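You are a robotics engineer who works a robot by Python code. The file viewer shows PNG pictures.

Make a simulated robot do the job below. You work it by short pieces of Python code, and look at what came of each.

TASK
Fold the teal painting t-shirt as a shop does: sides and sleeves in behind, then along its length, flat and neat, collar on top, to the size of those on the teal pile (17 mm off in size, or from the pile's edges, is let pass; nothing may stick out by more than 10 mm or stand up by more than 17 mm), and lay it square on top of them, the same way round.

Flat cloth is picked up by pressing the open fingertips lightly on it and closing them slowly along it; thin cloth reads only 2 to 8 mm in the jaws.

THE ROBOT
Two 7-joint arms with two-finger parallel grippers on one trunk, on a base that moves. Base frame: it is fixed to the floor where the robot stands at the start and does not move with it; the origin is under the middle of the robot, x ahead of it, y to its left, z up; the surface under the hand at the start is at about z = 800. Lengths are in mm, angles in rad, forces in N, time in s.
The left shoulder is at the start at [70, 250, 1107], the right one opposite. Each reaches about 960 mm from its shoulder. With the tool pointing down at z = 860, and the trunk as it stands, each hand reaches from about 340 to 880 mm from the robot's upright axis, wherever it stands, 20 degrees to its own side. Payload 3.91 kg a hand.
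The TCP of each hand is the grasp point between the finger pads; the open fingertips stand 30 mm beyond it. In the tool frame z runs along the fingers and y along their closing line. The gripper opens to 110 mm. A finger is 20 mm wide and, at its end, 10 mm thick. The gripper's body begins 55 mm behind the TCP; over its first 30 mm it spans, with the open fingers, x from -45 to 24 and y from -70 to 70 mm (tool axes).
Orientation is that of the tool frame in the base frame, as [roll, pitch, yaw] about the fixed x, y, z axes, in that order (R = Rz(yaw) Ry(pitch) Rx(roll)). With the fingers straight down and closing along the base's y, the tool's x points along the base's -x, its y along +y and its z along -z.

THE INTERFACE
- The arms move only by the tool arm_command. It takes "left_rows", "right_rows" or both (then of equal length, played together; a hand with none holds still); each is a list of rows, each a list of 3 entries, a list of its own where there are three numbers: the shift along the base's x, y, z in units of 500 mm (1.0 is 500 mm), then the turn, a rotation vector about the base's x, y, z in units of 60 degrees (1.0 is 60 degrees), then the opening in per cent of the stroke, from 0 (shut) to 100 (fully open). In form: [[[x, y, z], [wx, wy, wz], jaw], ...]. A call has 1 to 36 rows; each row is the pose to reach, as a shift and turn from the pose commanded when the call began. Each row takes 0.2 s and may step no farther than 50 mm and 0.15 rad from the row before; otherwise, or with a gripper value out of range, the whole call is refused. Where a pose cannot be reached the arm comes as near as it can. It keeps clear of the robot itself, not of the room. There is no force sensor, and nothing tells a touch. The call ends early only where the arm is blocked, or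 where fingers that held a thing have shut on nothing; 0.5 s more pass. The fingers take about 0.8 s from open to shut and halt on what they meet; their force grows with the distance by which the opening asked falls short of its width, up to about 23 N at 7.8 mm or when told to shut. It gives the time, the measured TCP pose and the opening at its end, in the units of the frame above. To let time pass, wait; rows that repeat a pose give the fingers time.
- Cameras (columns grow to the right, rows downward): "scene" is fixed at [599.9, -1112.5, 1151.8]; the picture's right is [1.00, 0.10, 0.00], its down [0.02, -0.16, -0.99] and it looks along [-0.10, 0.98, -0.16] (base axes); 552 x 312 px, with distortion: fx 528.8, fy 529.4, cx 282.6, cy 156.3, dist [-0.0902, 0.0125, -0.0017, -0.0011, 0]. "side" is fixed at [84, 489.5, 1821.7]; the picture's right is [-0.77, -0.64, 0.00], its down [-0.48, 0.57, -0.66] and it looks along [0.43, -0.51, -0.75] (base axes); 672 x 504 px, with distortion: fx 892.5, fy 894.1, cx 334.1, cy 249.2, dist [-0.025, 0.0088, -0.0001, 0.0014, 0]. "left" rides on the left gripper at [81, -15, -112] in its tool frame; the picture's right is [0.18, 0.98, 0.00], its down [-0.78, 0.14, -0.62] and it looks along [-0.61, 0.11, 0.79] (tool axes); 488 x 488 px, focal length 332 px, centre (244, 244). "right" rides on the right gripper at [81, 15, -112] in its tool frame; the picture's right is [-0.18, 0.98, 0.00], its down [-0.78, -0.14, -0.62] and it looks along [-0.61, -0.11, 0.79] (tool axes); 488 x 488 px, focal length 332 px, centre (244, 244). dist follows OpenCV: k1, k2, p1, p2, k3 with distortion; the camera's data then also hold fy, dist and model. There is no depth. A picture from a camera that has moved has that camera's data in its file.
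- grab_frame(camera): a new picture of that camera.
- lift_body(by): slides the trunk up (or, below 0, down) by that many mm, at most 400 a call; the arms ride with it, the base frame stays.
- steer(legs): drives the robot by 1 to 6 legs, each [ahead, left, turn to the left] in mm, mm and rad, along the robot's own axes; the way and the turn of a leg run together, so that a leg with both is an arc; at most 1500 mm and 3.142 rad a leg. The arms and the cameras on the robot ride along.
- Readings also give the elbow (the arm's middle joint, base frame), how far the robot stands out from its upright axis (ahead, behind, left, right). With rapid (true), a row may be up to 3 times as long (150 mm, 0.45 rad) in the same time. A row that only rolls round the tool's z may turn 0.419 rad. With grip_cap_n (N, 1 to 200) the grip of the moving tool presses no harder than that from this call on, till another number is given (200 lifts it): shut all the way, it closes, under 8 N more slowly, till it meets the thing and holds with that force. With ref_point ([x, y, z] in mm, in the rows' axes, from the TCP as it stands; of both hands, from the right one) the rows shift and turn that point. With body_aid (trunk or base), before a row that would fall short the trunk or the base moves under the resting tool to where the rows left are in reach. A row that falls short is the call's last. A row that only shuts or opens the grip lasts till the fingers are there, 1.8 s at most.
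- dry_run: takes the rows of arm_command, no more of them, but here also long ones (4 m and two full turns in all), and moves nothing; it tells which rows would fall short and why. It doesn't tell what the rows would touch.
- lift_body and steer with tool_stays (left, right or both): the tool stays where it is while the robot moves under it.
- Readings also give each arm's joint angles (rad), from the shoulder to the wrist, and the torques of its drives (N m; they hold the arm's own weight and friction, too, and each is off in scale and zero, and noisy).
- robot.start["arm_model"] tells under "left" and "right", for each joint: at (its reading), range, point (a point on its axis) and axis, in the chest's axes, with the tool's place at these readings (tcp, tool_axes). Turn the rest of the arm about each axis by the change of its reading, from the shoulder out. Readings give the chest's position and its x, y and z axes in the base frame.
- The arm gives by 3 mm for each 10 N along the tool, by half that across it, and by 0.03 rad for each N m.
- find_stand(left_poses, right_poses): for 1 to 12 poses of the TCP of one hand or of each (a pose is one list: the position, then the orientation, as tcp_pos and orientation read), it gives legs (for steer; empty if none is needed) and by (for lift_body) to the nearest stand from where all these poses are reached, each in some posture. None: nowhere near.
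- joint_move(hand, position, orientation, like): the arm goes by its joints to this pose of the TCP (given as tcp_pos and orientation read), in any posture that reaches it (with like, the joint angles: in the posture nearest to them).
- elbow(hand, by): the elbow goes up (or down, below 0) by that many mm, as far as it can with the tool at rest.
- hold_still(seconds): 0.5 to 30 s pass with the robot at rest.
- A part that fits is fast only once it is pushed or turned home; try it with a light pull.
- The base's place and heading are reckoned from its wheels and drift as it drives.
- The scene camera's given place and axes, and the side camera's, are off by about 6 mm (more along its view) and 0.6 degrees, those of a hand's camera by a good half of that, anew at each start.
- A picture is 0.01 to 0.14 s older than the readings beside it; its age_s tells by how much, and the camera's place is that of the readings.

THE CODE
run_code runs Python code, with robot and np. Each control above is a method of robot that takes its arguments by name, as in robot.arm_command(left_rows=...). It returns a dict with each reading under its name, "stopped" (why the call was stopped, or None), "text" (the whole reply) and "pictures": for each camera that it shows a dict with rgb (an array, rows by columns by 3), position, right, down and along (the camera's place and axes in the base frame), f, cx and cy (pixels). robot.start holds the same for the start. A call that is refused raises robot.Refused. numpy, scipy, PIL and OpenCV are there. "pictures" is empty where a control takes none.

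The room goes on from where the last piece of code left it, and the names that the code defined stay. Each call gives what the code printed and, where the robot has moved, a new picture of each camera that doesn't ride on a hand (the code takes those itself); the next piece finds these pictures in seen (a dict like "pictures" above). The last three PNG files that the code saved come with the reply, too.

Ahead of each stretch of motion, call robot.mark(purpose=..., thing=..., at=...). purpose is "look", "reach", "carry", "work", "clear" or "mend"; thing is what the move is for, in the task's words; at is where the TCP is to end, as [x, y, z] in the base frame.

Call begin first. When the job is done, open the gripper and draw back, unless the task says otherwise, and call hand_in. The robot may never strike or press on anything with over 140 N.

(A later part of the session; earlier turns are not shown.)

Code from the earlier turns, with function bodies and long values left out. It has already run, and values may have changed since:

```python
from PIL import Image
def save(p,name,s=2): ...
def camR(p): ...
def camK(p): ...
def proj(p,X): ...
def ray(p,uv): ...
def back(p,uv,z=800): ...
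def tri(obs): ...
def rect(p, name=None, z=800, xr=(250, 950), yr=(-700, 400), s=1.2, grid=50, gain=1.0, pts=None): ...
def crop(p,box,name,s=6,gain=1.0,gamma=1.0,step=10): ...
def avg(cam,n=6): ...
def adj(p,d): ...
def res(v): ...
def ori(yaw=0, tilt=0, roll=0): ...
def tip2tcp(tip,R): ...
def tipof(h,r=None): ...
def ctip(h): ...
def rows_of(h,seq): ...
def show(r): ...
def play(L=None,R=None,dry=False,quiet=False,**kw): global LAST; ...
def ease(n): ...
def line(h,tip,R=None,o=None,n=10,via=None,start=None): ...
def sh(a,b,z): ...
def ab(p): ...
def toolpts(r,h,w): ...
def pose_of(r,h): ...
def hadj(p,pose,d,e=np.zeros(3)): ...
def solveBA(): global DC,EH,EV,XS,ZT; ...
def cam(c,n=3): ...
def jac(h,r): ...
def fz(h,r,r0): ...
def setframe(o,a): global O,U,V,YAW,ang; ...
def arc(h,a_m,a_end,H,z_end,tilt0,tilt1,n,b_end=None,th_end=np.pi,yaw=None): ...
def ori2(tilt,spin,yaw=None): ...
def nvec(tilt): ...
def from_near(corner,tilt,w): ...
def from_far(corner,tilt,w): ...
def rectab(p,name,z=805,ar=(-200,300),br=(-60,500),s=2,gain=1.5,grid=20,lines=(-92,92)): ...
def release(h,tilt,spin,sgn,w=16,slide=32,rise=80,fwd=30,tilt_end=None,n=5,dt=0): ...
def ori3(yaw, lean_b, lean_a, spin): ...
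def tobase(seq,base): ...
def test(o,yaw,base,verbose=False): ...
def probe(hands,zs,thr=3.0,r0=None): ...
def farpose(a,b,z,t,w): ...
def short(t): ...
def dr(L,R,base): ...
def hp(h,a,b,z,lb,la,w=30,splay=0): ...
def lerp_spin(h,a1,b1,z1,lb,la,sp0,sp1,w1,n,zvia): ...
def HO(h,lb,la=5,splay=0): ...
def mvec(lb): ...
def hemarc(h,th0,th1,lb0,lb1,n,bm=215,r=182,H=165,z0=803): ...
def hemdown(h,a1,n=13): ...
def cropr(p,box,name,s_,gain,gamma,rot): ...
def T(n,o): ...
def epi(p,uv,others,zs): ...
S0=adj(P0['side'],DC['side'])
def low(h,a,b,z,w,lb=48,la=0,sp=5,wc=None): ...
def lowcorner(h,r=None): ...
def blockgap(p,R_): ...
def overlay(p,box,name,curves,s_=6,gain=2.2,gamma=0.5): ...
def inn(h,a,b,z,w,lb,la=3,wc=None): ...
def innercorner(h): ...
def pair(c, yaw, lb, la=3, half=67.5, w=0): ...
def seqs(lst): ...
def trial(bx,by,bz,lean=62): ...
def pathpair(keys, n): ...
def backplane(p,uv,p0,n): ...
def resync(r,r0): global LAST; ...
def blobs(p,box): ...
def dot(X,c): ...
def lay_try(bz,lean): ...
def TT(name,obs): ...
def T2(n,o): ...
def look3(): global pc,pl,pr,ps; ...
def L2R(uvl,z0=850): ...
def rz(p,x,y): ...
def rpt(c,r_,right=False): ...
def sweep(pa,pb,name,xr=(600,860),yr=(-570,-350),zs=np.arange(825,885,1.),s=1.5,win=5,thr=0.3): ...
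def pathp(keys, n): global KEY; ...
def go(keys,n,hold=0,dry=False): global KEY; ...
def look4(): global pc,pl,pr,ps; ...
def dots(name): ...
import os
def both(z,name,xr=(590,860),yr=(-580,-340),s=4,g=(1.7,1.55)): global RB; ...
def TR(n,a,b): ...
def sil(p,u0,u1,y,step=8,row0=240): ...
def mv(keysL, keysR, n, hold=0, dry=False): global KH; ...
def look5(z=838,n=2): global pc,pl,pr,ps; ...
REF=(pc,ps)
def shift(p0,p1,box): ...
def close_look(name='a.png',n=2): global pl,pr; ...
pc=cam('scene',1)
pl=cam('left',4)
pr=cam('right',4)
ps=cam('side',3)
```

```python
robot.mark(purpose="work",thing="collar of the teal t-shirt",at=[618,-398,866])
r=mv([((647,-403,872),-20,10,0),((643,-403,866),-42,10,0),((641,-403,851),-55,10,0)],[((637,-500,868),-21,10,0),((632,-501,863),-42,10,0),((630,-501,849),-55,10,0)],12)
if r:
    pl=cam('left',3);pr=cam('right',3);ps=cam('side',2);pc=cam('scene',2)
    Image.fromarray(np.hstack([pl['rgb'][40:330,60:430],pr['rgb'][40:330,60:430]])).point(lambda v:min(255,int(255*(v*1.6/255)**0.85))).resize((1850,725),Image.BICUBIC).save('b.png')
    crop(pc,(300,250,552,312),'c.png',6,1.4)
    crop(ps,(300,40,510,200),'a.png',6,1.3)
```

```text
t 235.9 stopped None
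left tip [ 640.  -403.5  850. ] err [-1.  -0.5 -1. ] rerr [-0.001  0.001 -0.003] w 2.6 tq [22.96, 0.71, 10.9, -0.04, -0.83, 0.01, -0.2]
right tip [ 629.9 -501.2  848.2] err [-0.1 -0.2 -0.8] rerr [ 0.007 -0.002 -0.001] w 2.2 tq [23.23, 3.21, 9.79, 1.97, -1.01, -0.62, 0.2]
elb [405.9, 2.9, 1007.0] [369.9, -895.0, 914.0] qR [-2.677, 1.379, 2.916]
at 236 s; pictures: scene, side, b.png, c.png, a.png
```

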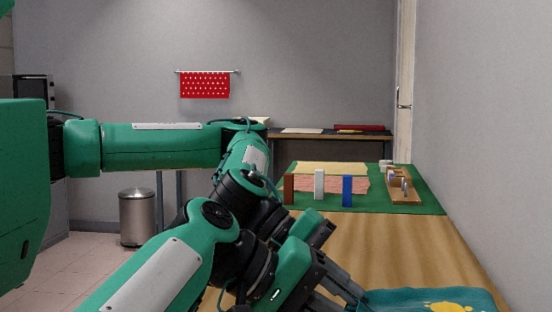

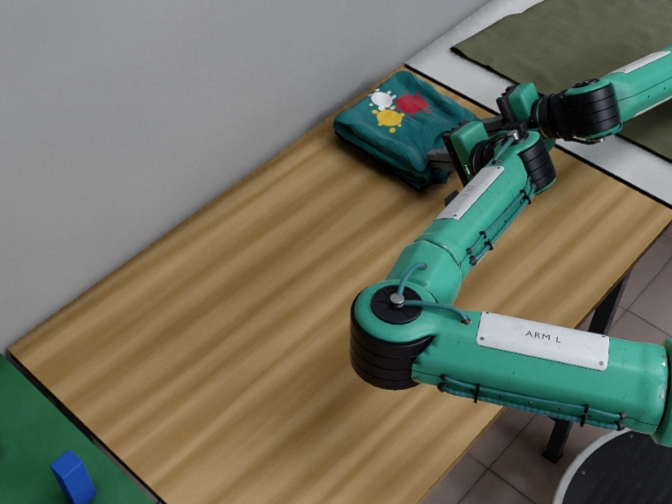

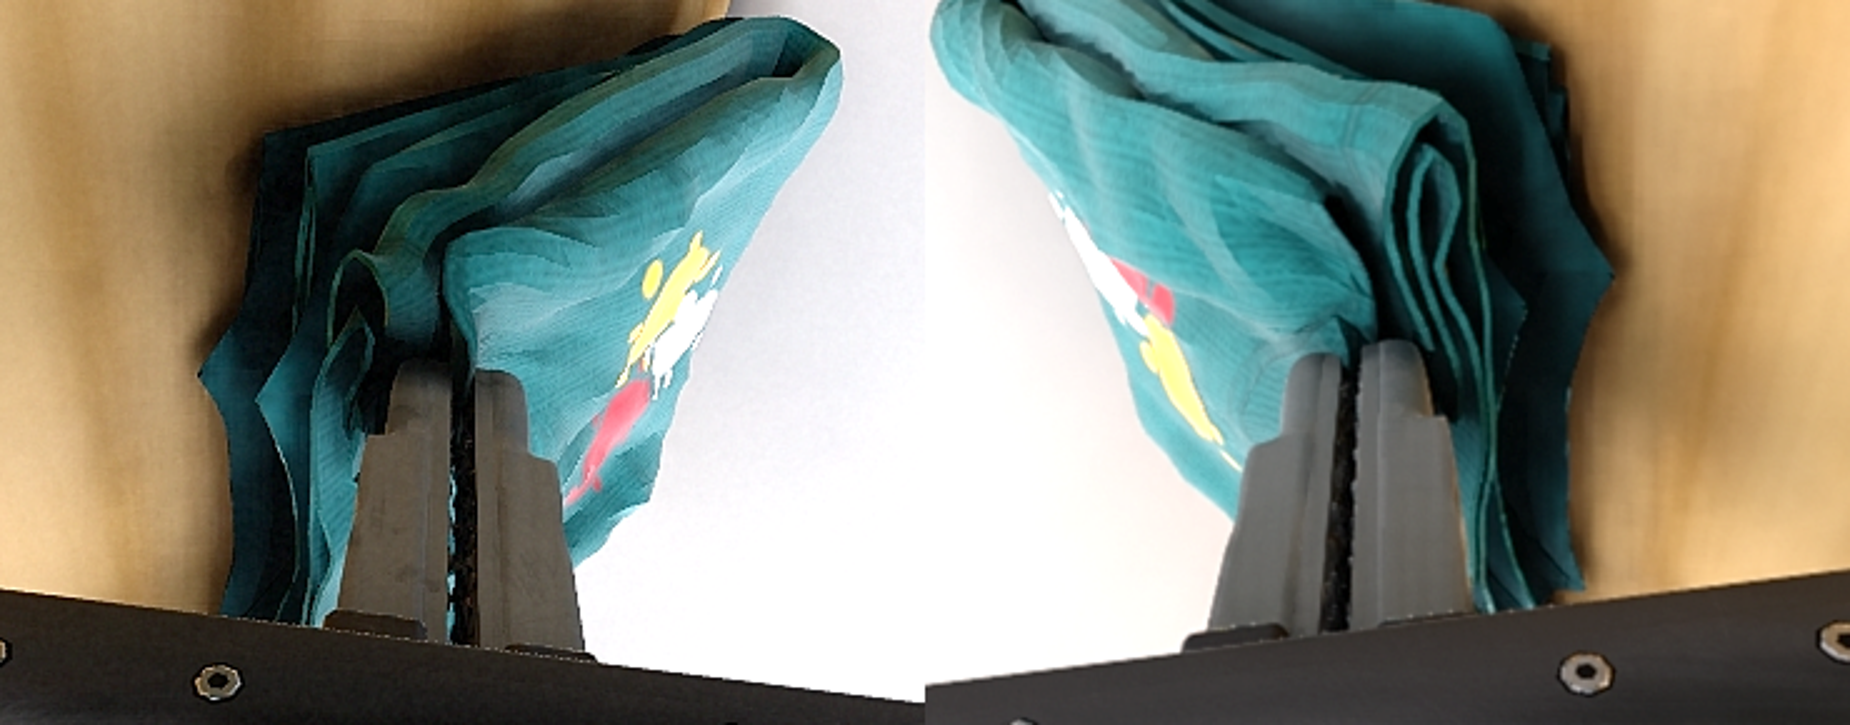

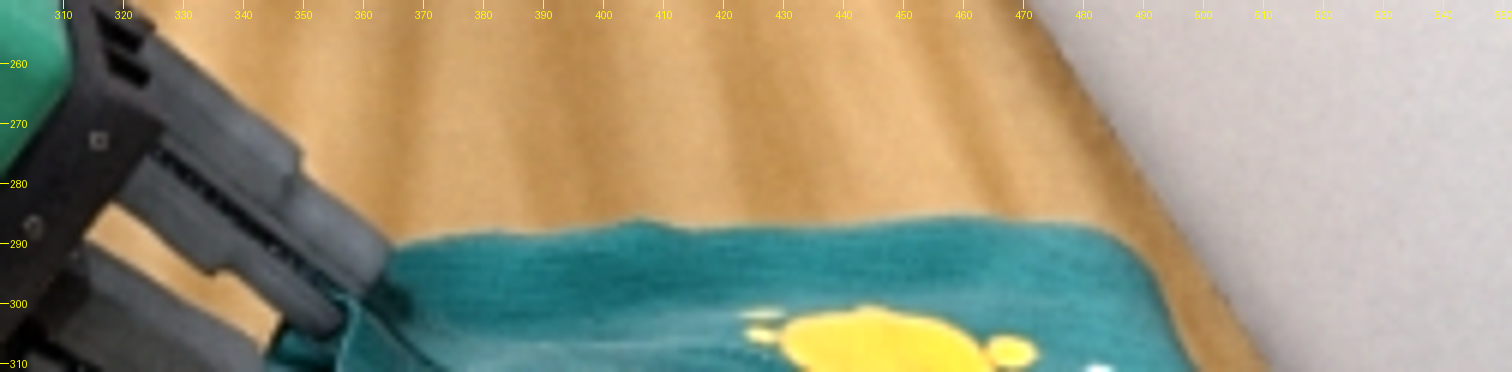

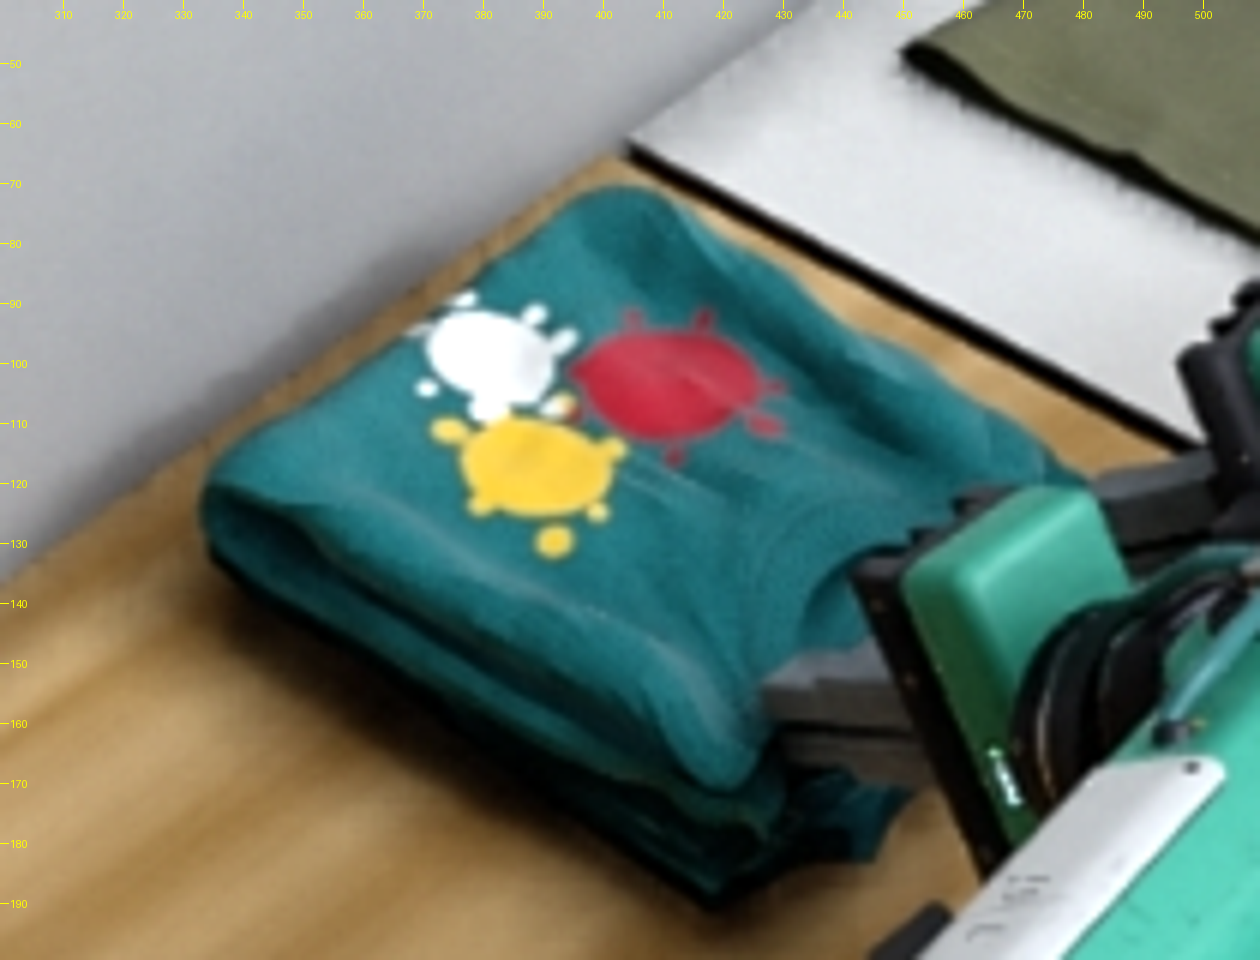

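```python
print(pl['position'],pr['position'])
for nm,p,uv in [('L shoulder',pl,(238.8,138)),('L hem',pl,(198,143)),('R shoulder',pr,(222,118)),('R hem',pr,(266,82))]:
    print(nm,[back(p,uv,z).round(0).tolist() for z in (830,838,846)])
T2('L shoulder',[(pl,(238.8,138)),(ps,(420,171))])
for nm,uv in [('FL',(332.5,124)),('FR',(403,70.5))]:print(nm,[back(ps,uv,z).round(0).tolist() for z in (838,846,854)])
print('pile low NL',back(ps,(418.5,191.5),801).round(1),back(S0,(415,189),801).round(1))
```

```text
[ 530.20622023 -292.9421336   911.90040195] [ 516.81928551 -601.63497866  903.52063672]
L shoulder [[660.0, -385.0, 830.0], [647.0, -376.0, 838.0], [635.0, -367.0, 846.0]]
L hem [[628.0, -375.0, 830.0], [618.0, -367.0, 838.0], [609.0, -359.0, 846.0]]
R shoulder [[659.0, -524.0, 830.0], [644.0, -533.0, 838.0], [628.0, -541.0, 846.0]]
R hem [[618.0, -551.0, 830.0], [607.0, -556.0, 838.0], [596.0, -562.0, 846.0]]
L shoulder [ 638.1 -373.7  846.1] [[2.7, 11.3], [-1.9, 2.4]]
FL [[824.0, -385.0, 838.0], [818.0, -378.0, 846.0], [812.0, -370.0, 854.0]]
FR [[821.0, -577.0, 838.0], [815.0, -569.0, 846.0], [809.0, -560.0, 854.0]]
pile low NL [ 638. -380.  801.] [ 645.7 -381.   801. ]
at 236 s; pictures: none, as the robot has not moved
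```

```python
r=mv([((638,-404,861),-53,9,0),((629,-405,861),-51,8,0),((626,-405,853),-50,8,0)],[((627,-503,859),-53,9,0),((618,-507,859),-51,8,0),((615,-508,851),-50,8,0)],7)
if r:
    pl=cam('left',3);pr=cam('right',3);ps=cam('side',2);pc=cam('scene',2)
    Image.fromarray(np.hstack([pl['rgb'][20:310,90:460],pr['rgb'][20:310,30:400]])).point(lambda v:min(255,int(255*(v*1.6/255)**0.85))).resize((1850,725),Image.BICUBIC).save('b.png')
    crop(pc,(300,250,552,312),'c.png',6,1.4)
    crop(ps,(300,40,510,200),'a.png',6,1.3)
```

```text
t 237.9 stopped None
left tip [ 625.2 -406.1  852.5] err [-0.8 -1.1 -0.5] rerr [ 0.    -0.004  0.005] w 2.6 tq [22.52, 1.4, 11.02, 0.13, -0.62, 0.2, -0.3]
right tip [ 614.8 -508.9  850.6] err [-0.2 -0.9 -0.4] rerr [ 0.004 -0.006 -0.002] w 2.2 tq [23.62, 2.91, 9.72, 1.61, -0.9, -0.49, 0.13]
elb [410.2, -7.1, 1020.0] [373.1, -893.9, 920.1] qR [-2.569, 1.47, 2.908]
at 238 s; pictures: scene, side, b.png, c.png, a.png
```

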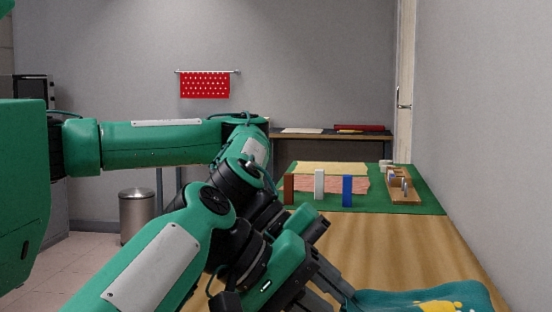

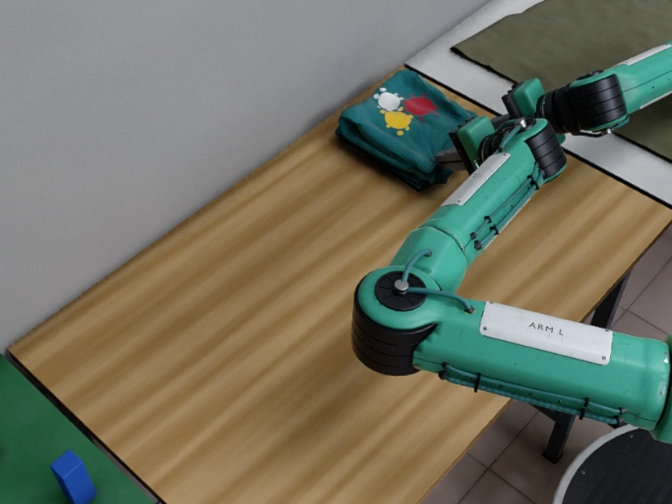

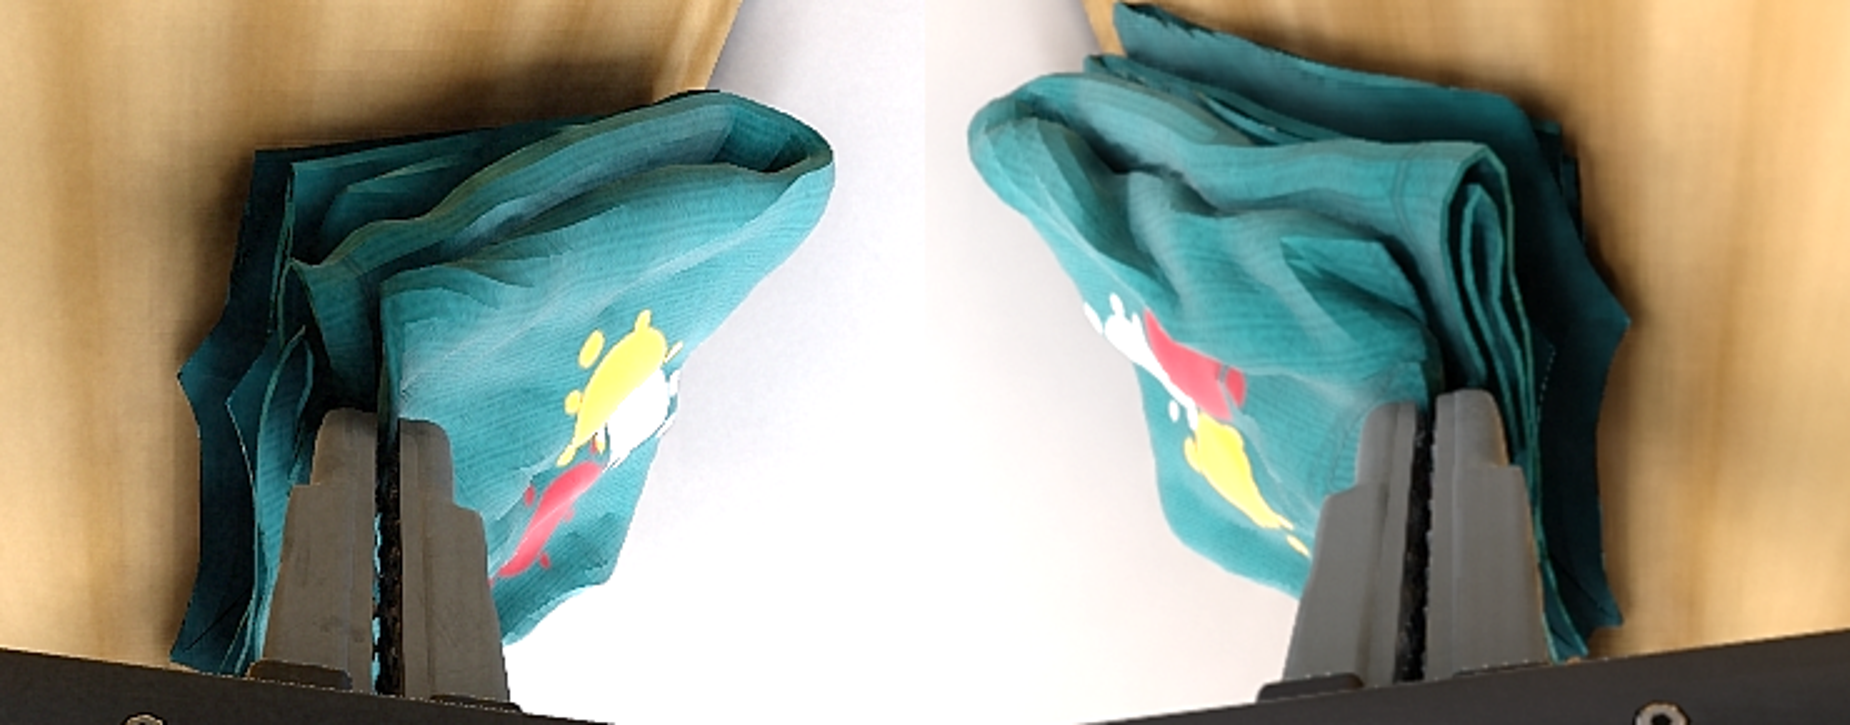

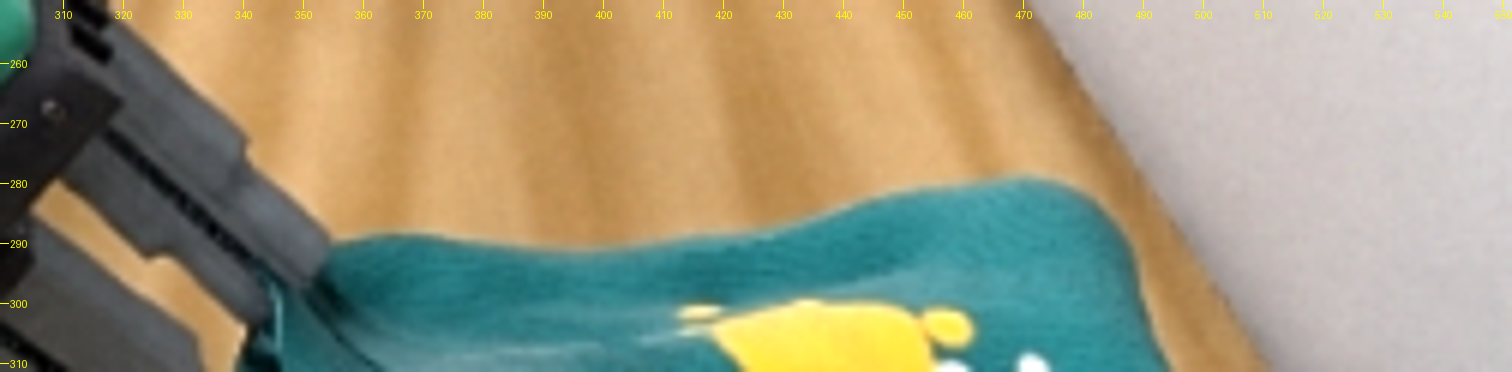

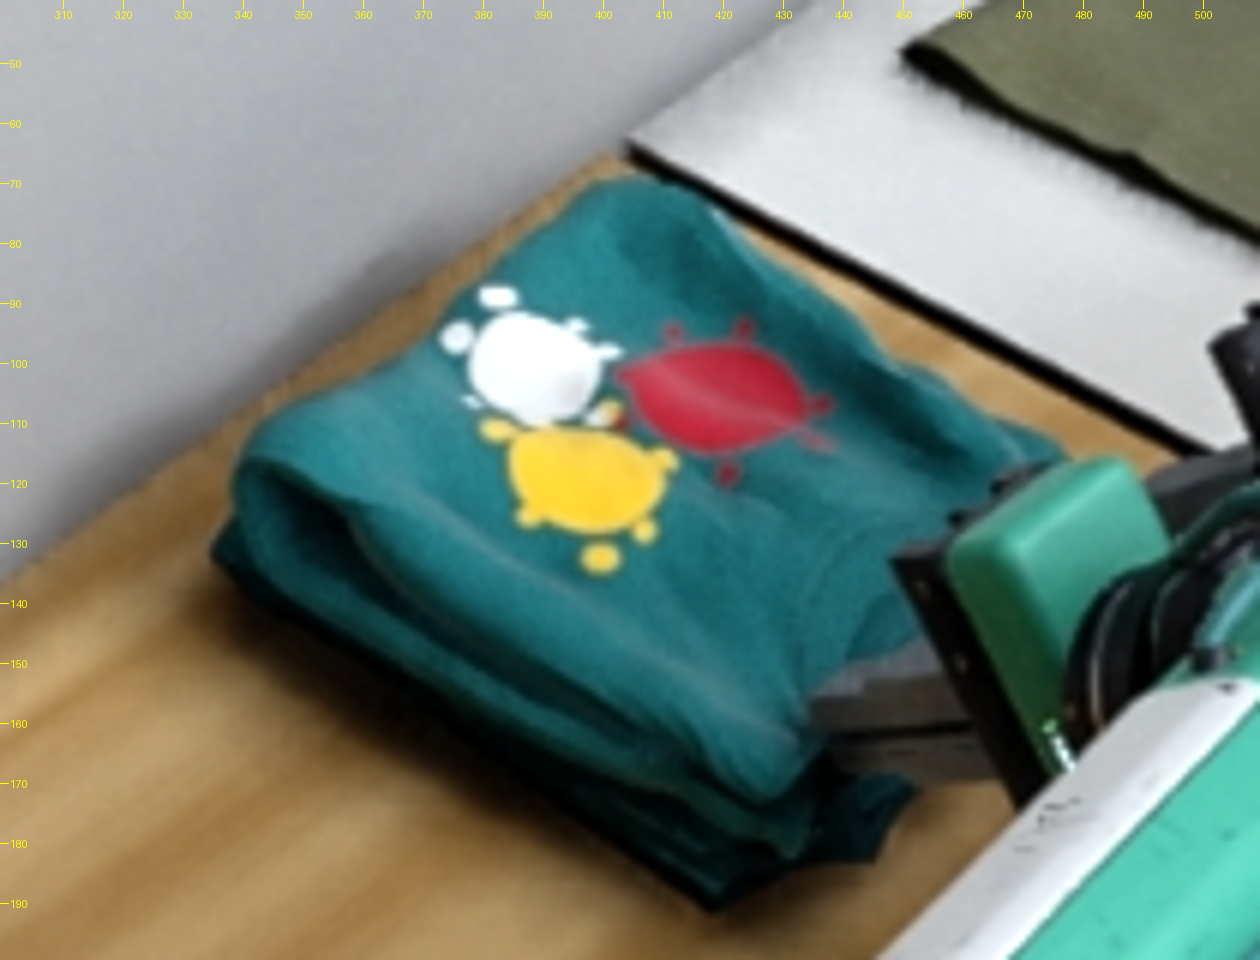

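```python
for nm,p,uv in [('L shoulder',pl,(385/2.5+90,285/2.5+20)),('L hem',pl,(290/2.5+90,260/2.5+20)),('R shoulder',pr,((1385-925)/2.5+30,243/2.5+20)),('R hem',pr,((1490-925)/2.5+30,147/2.5+20))]:
    print(nm,[back(p,uv,z).round(0).tolist() for z in (830,838,846)])
print('pile FL',[back(ps,(334.7,132),z).round(0).tolist() for z in (812,818,825)])
print('pk FL',[back(ps,(338.5,122),z).round(0).tolist() for z in (838,846,854)])
print('pile tipL',back(pl,(227/2.5+90,402/2.5+20),822).round(0),'low',back(pl,(177/2.5+90,374/2.5+20),805).round(0),'pile hem L',back(pl,(293/2.5+90,163/2.5+20),817).round(0))
print('pile low tipR',back(pr,((1630-925)/2.5+30,322/2.5+20),805).round(0))
crop(S0,(310,100,370,160),'a.png',10,2.2,0.8);crop(ps,(310,100,370,160),'b.png',10,2.2,0.8)
A_=Image.open('a.png');B_=Image.open('b.png');W=Image.new('RGB',(A_.width*2,A_.height));W.paste(A_,(0,0));W.paste(B_,(A_.width,0));W.save('c.png');os.remove('a.png');os.remove('b.png')
```

```text
L shoulder [[648.0, -385.0, 830.0], [637.0, -378.0, 838.0], [626.0, -371.0, 846.0]]
L hem [[619.0, -372.0, 830.0], [611.0, -366.0, 838.0], [602.0, -360.0, 846.0]]
R shoulder [[650.0, -531.0, 830.0], [637.0, -538.0, 838.0], [623.0, -545.0, 846.0]]
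R hem [[611.0, -556.0, 830.0], [602.0, -561.0, 838.0], [592.0, -565.0, 846.0]]
pile FL [[827.0, -394.0, 812.0], [823.0, -389.0, 818.0], [818.0, -383.0, 825.0]]
pk FL [[820.0, -395.0, 838.0], [814.0, -388.0, 846.0], [808.0, -381.0, 854.0]]
pile tipL [ 613. -405.  822.] low [ 614. -408.  805.] pile hem L [ 631. -362.  817.]
pile low tipR [ 607. -513.  805.]
at 238 s; pictures: c.png
```

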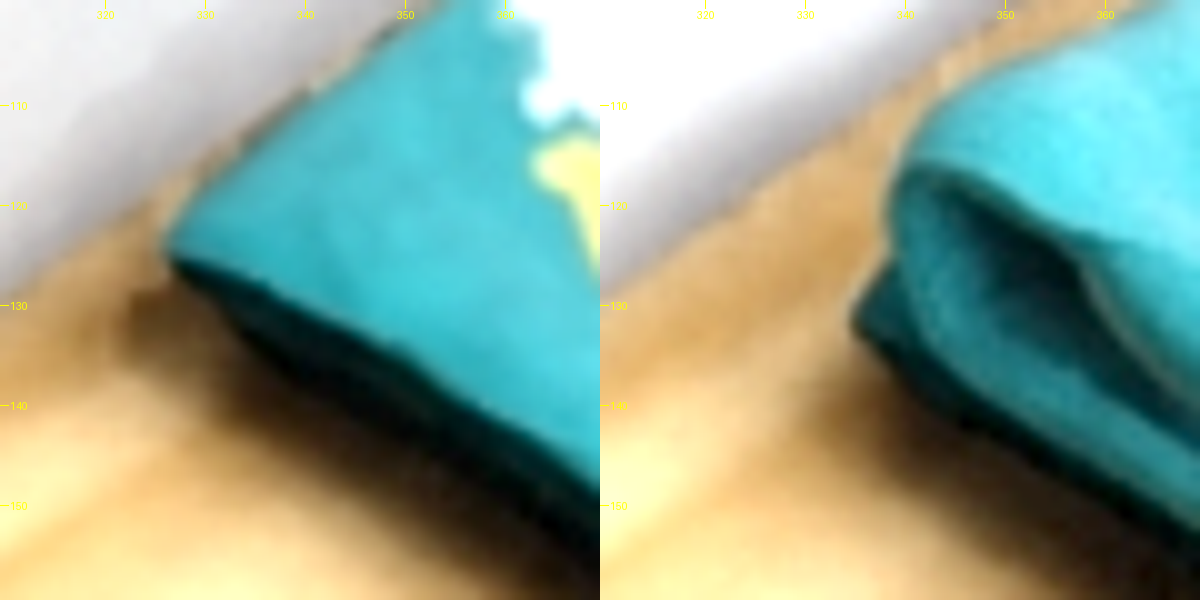

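```python
robot.mark(purpose="clear",thing="collar of the teal t-shirt",at=[575,-392,925])
u=np.array([np.cos(np.radians(50)),0,np.sin(np.radians(50))]);ax=np.array([-np.sin(np.radians(50)),0,np.cos(np.radians(50))])
tl=np.array([626,-405,853.]);tr=np.array([615,-508,851.])
r=mv([(tl+15*u,-50,8,32)],[(tr+15*u,-50,8,32)],4,hold=1)
r=mv([(tl+15*u+38*ax-[0,0,6],-50,8,32),((590,-396,902),-30,5,44)],[(tr+15*u+38*ax-[0,0,6],-50,8,32),((586,-522,902),-30,5,44)],9)
pl=cam('left',4);pr=cam('right',4);ps=cam('side',2);pc=cam('scene',2)
Image.fromarray(np.hstack([pl['rgb'][0:330,100:488],pr['rgb'][0:330,0:388]])).point(lambda v:min(255,int(255*(v*1.5/255)**0.85))).resize((1940,825),Image.BICUBIC).save('b.png')
crop(pc,(300,250,552,312),'c.png',6,1.4)
both(843,'a.png',xr=(570,850));os.remove('/tmp/t.png');print(pl['position'],pr['position'])
```

```text
t 239.3 stopped None
left tip [ 634.9 -406.4  864.3] err [-0.7 -1.4 -0.2] rerr [ 0.002 -0.001  0.003] w 31.4 tq [23.29, 0.85, 10.97, 0.11, -0.58, 0.16, -0.22]
right tip [ 624.9 -509.   861.9] err [ 0.3 -1.  -0.6] rerr [ 0.004 -0.004 -0.004] w 32.2 tq [23.73, 3.18, 9.83, 1.53, -0.91, -0.54, 0.19]
elb [410.9, -8.1, 1026.0] [376.9, -892.0, 930.1] qR [-2.532, 1.459, 2.894]
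t 241.7 stopped None
left tip [ 589.8 -397.1  901.5] err [-0.2 -1.1 -0.5] rerr [-0.002 -0.003 -0.003] w 44.4 tq [22.53, 0.98, 9.96, -1.1, -0.57, 0.31, -0.17]
right tip [ 585.7 -522.3  901.5] err [-0.3 -0.3 -0.5] rerr [ 0.005 -0.002 -0.004] w 42.2 tq [24.91, 1.96, 9.68, 0.08, -0.79, -0.38, 0.21]
elb [409.9, -12.0, 1059.0] [392.0, -880.1, 968.1] qR [-2.061, 1.703, 2.84]
[ 511.51875997 -297.67484762 1011.94419639] [ 502.57741138 -612.0252295  1006.25596744]
at 242 s; pictures: scene, side, b.png, c.png, a.png
```

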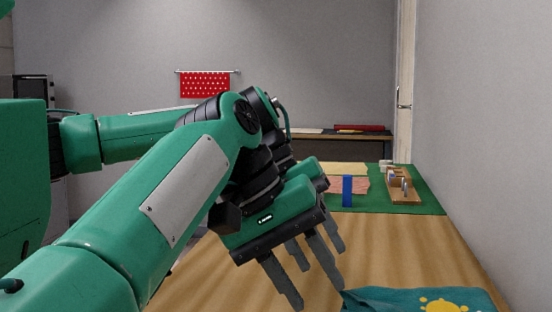

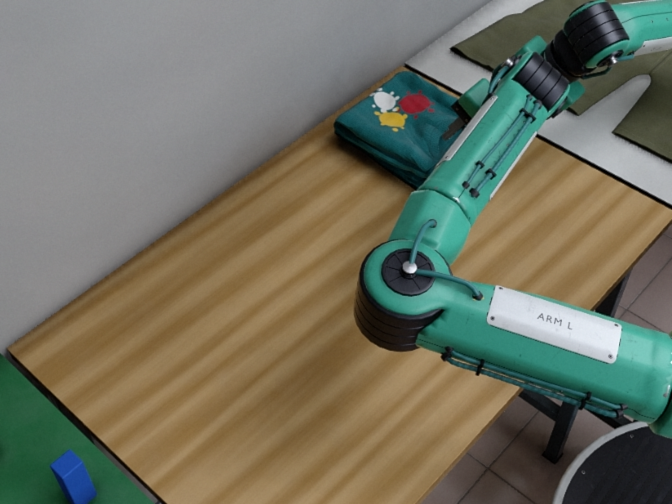

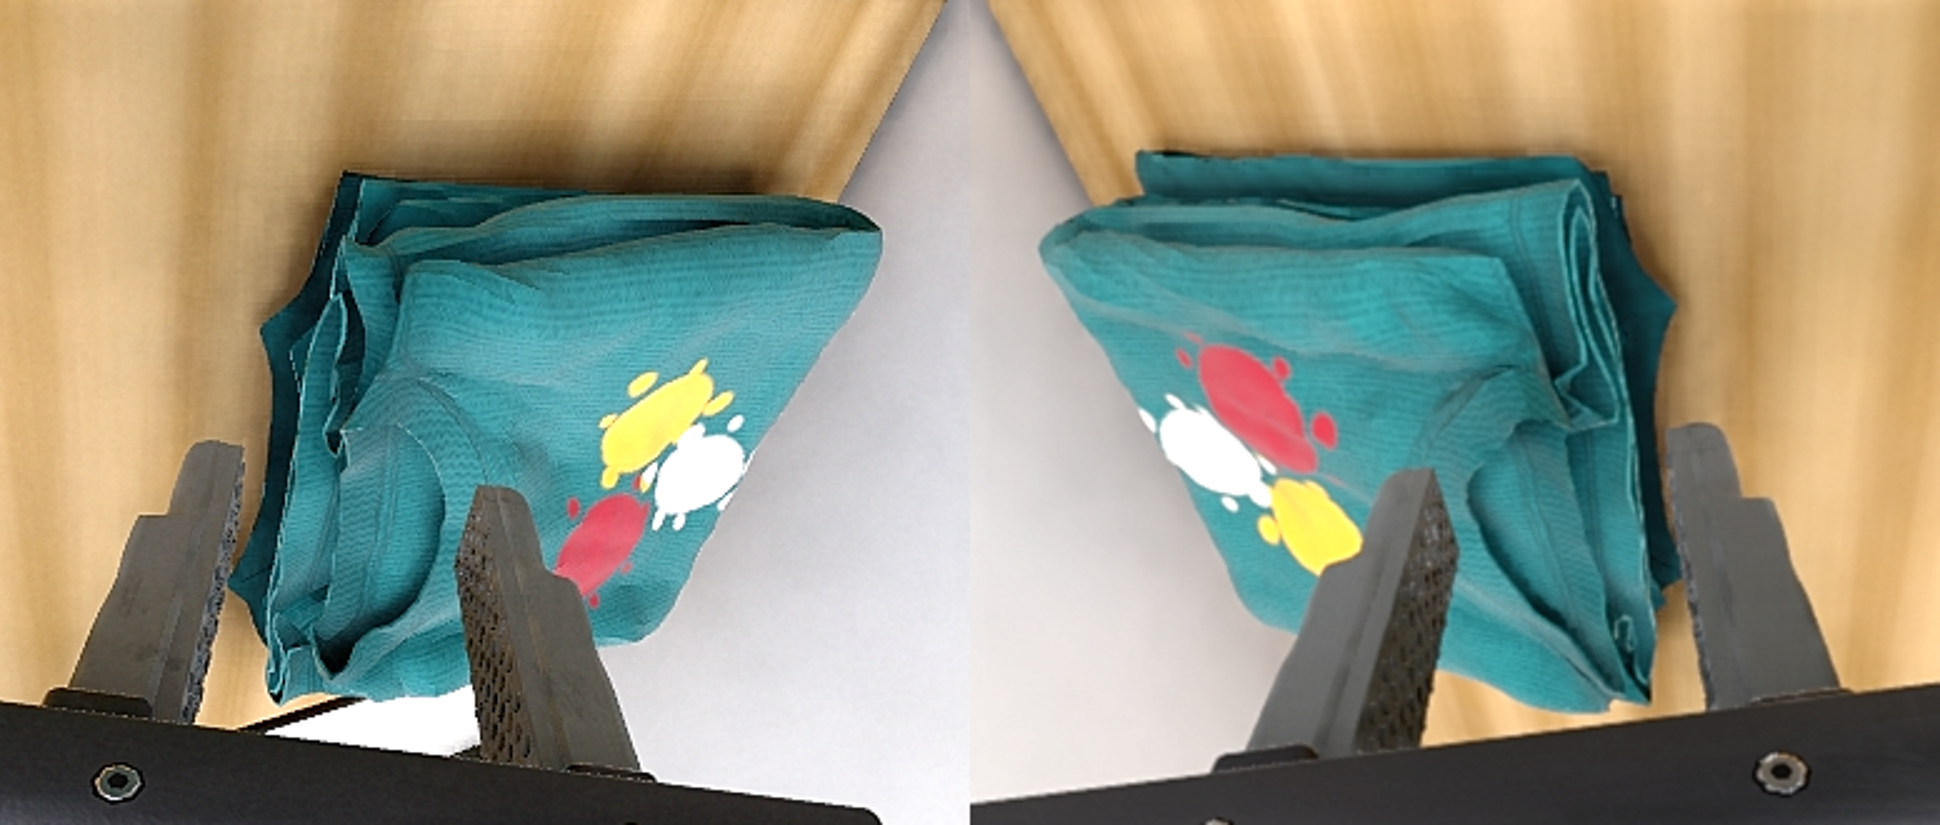

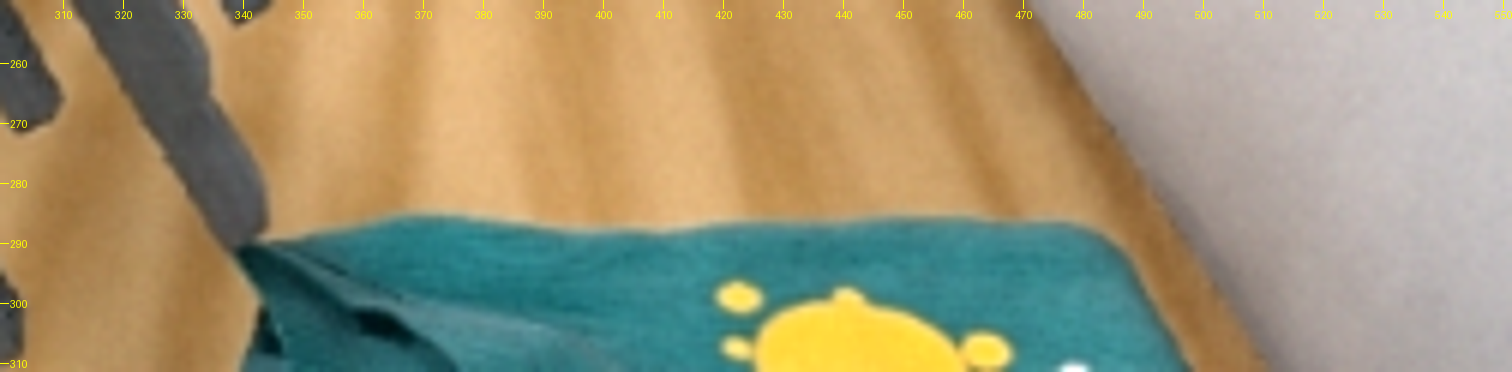

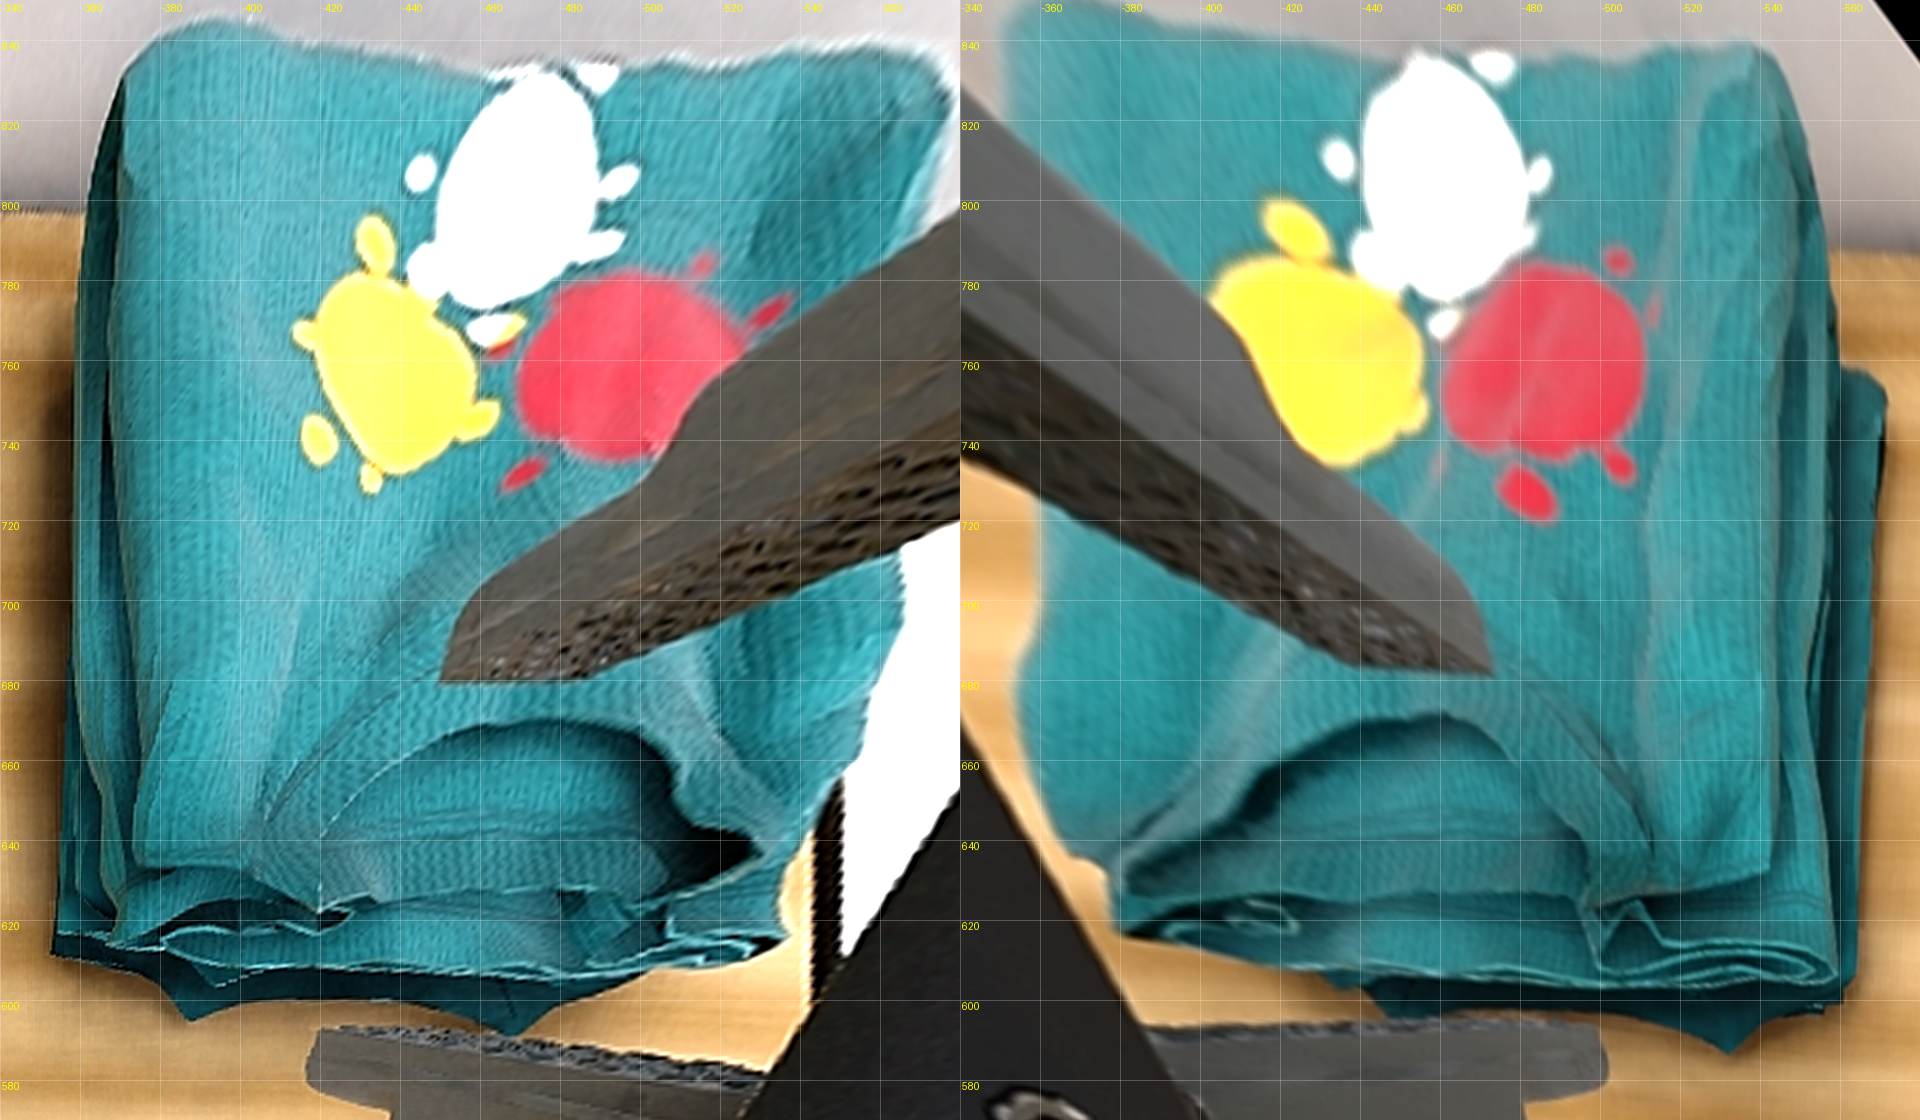

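```python
crop(pl,(195,60,305,295),'a.png',6,1.9,0.85)
crop(pr,(180,55,290,290),'b.png',6,1.8,0.85)
A_=Image.open('a.png');B_=Image.open('b.png');W=Image.new('RGB',(A_.width*2,A_.height));W.paste(A_,(0,0));W.paste(B_,(A_.width,0));W.save('c.png');os.remove('a.png');os.remove('b.png')
T2('tipL',[(pl,(237.2,172.8)),(pr,(256.8,272))])
T2('tipL sc',[(pl,(237.2,172.8)),(pc,(339,290.5))])
T2('tipR',[(pl,(234,272)),(pr,(238,170))])
TR('hem flap R end',(668,925),(1600,975))
TR('hem R inner',(755,948),(1828,972))
TR('hem L inner',(162,935),(1168,928))
TR('hem centre',(480,972),(1440,982))
TR('back neck',(490,895),(1430,893))
TR('white dot',(421,172),(1338,160));TR('yellow far',(375,245),(1295,228));TR('red far',(704,264),(1617,261));TR('white far',(597,75),(1492,65))
```

```text
tipL [ 615.5 -410.2  858.6] [[3.2, 0.8], [2.6, -0.5]]
tipL sc [ 614.7 -411.1  856.1] [[0.0, 0.0], [-0.0, 0.0]]
tipR [ 619.5 -505.2  859.3] [[-6.6, -1.4], [-8.6, 2.1]]
hem flap R end [ 610.7 -500.   845.8] [[-6.2, -0.9], [-7.9, 1.6]]
hem R inner [ 620.8 -550.8  825.7] [[-2.3, -0.3], [-3.7, 0.7]]
hem L inner [ 621.4 -384.   836.5] [[1.5, 0.4], [1.0, -0.2]]
hem centre [ 605.8 -459.5  843. ] [[-1.4, -0.2], [-1.4, 0.2]]
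back neck [ 624.6 -460.1  845.6] [[0.1, 0.1], [0.1, -0.0]]
white dot [ 798.6 -440.9  848.5] [[0.6, 0.3], [0.5, -0.2]]
yellow far [ 782.3 -430.4  848. ] [[0.9, 0.4], [0.8, -0.4]]
red far [ 774.3 -508.3  849. ] [[0.0, 0.0], [-0.0, -0.0]]
white far [ 816.4 -480.3  851.2] [[0.3, 0.2], [0.3, -0.1]]
at 242 s; pictures: c.png
```

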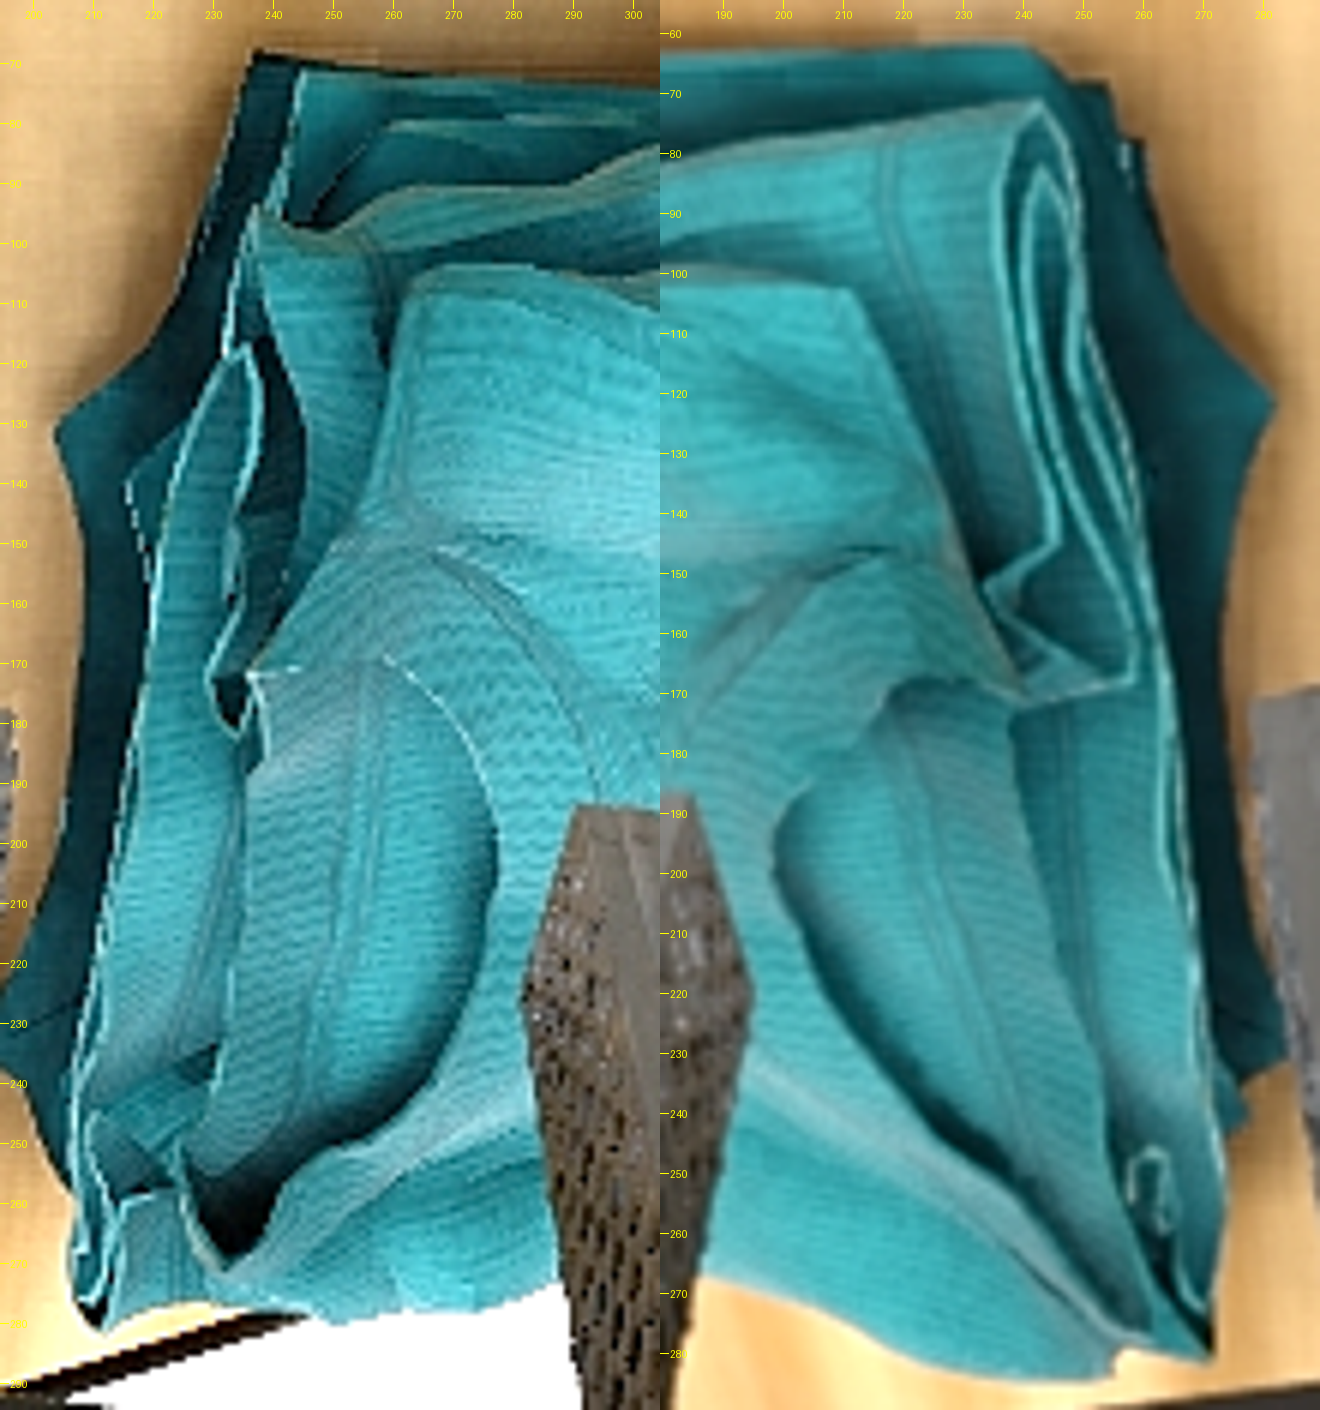

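```python
robot.mark(purpose="mend",thing="collar of the teal t-shirt",at=[609,-403,869])
u=np.array([np.cos(np.radians(50)),0,np.sin(np.radians(50))]);ax=np.array([-np.sin(np.radians(50)),0,np.cos(np.radians(50))])
tl=np.array([634,-406,849.]);tr=np.array([634,-507,848.])
r=mv([(tl+13*u+36*ax-[0,0,6],-50,8,32),(tl+13*u,-50,8,32)],[(tr+13*u+36*ax-[0,0,6],-50,8,32),(tr+13*u,-50,8,32)],9)
close_look('a.png')
r=mv([(tl,-50,8,0)],[(tr,-50,8,0)],5,hold=2)
close_look('b.png')
```

```text
t 243.9 stopped None
left tip [ 642.4 -406.7  858.1] err [ 0.1 -0.7 -0.8] rerr [0.003 0.004 0.004] w 32.6 tq [22.95, 0.17, 10.79, -0.59, -0.83, 0.06, -0.25]
right tip [ 642.3 -507.4  857. ] err [-0.1 -0.4 -1. ] rerr [ 0.005  0.002 -0.003] w 31.1 tq [23.79, 2.93, 10.0, 1.87, -1.02, -0.52, 0.18]
elb [411.9, -9.9, 1022.0] [378.9, -886.8, 926.0] qR [-2.538, 1.431, 2.862]
t 245.5 stopped None
left tip [ 633.3 -407.3  848.7] err [-0.7 -1.3 -0.3] rerr [ 0.003 -0.004  0.003] w 4.4 tq [22.14, 0.61, 11.15, 0.49, -0.64, 0.19, -0.16]
right tip [ 633.6 -507.6  847.4] err [-0.4 -0.6 -0.6] rerr [ 0.006 -0.001 -0.004] w 3.7 tq [24.07, 3.14, 9.85, 1.7, -0.8, -0.48, 0.15]
elb [410.9, -9.0, 1015.9] [376.1, -888.9, 919.1] qR [-2.566, 1.435, 2.882]
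at 246 s; pictures: scene, side, a.png, b.png
```

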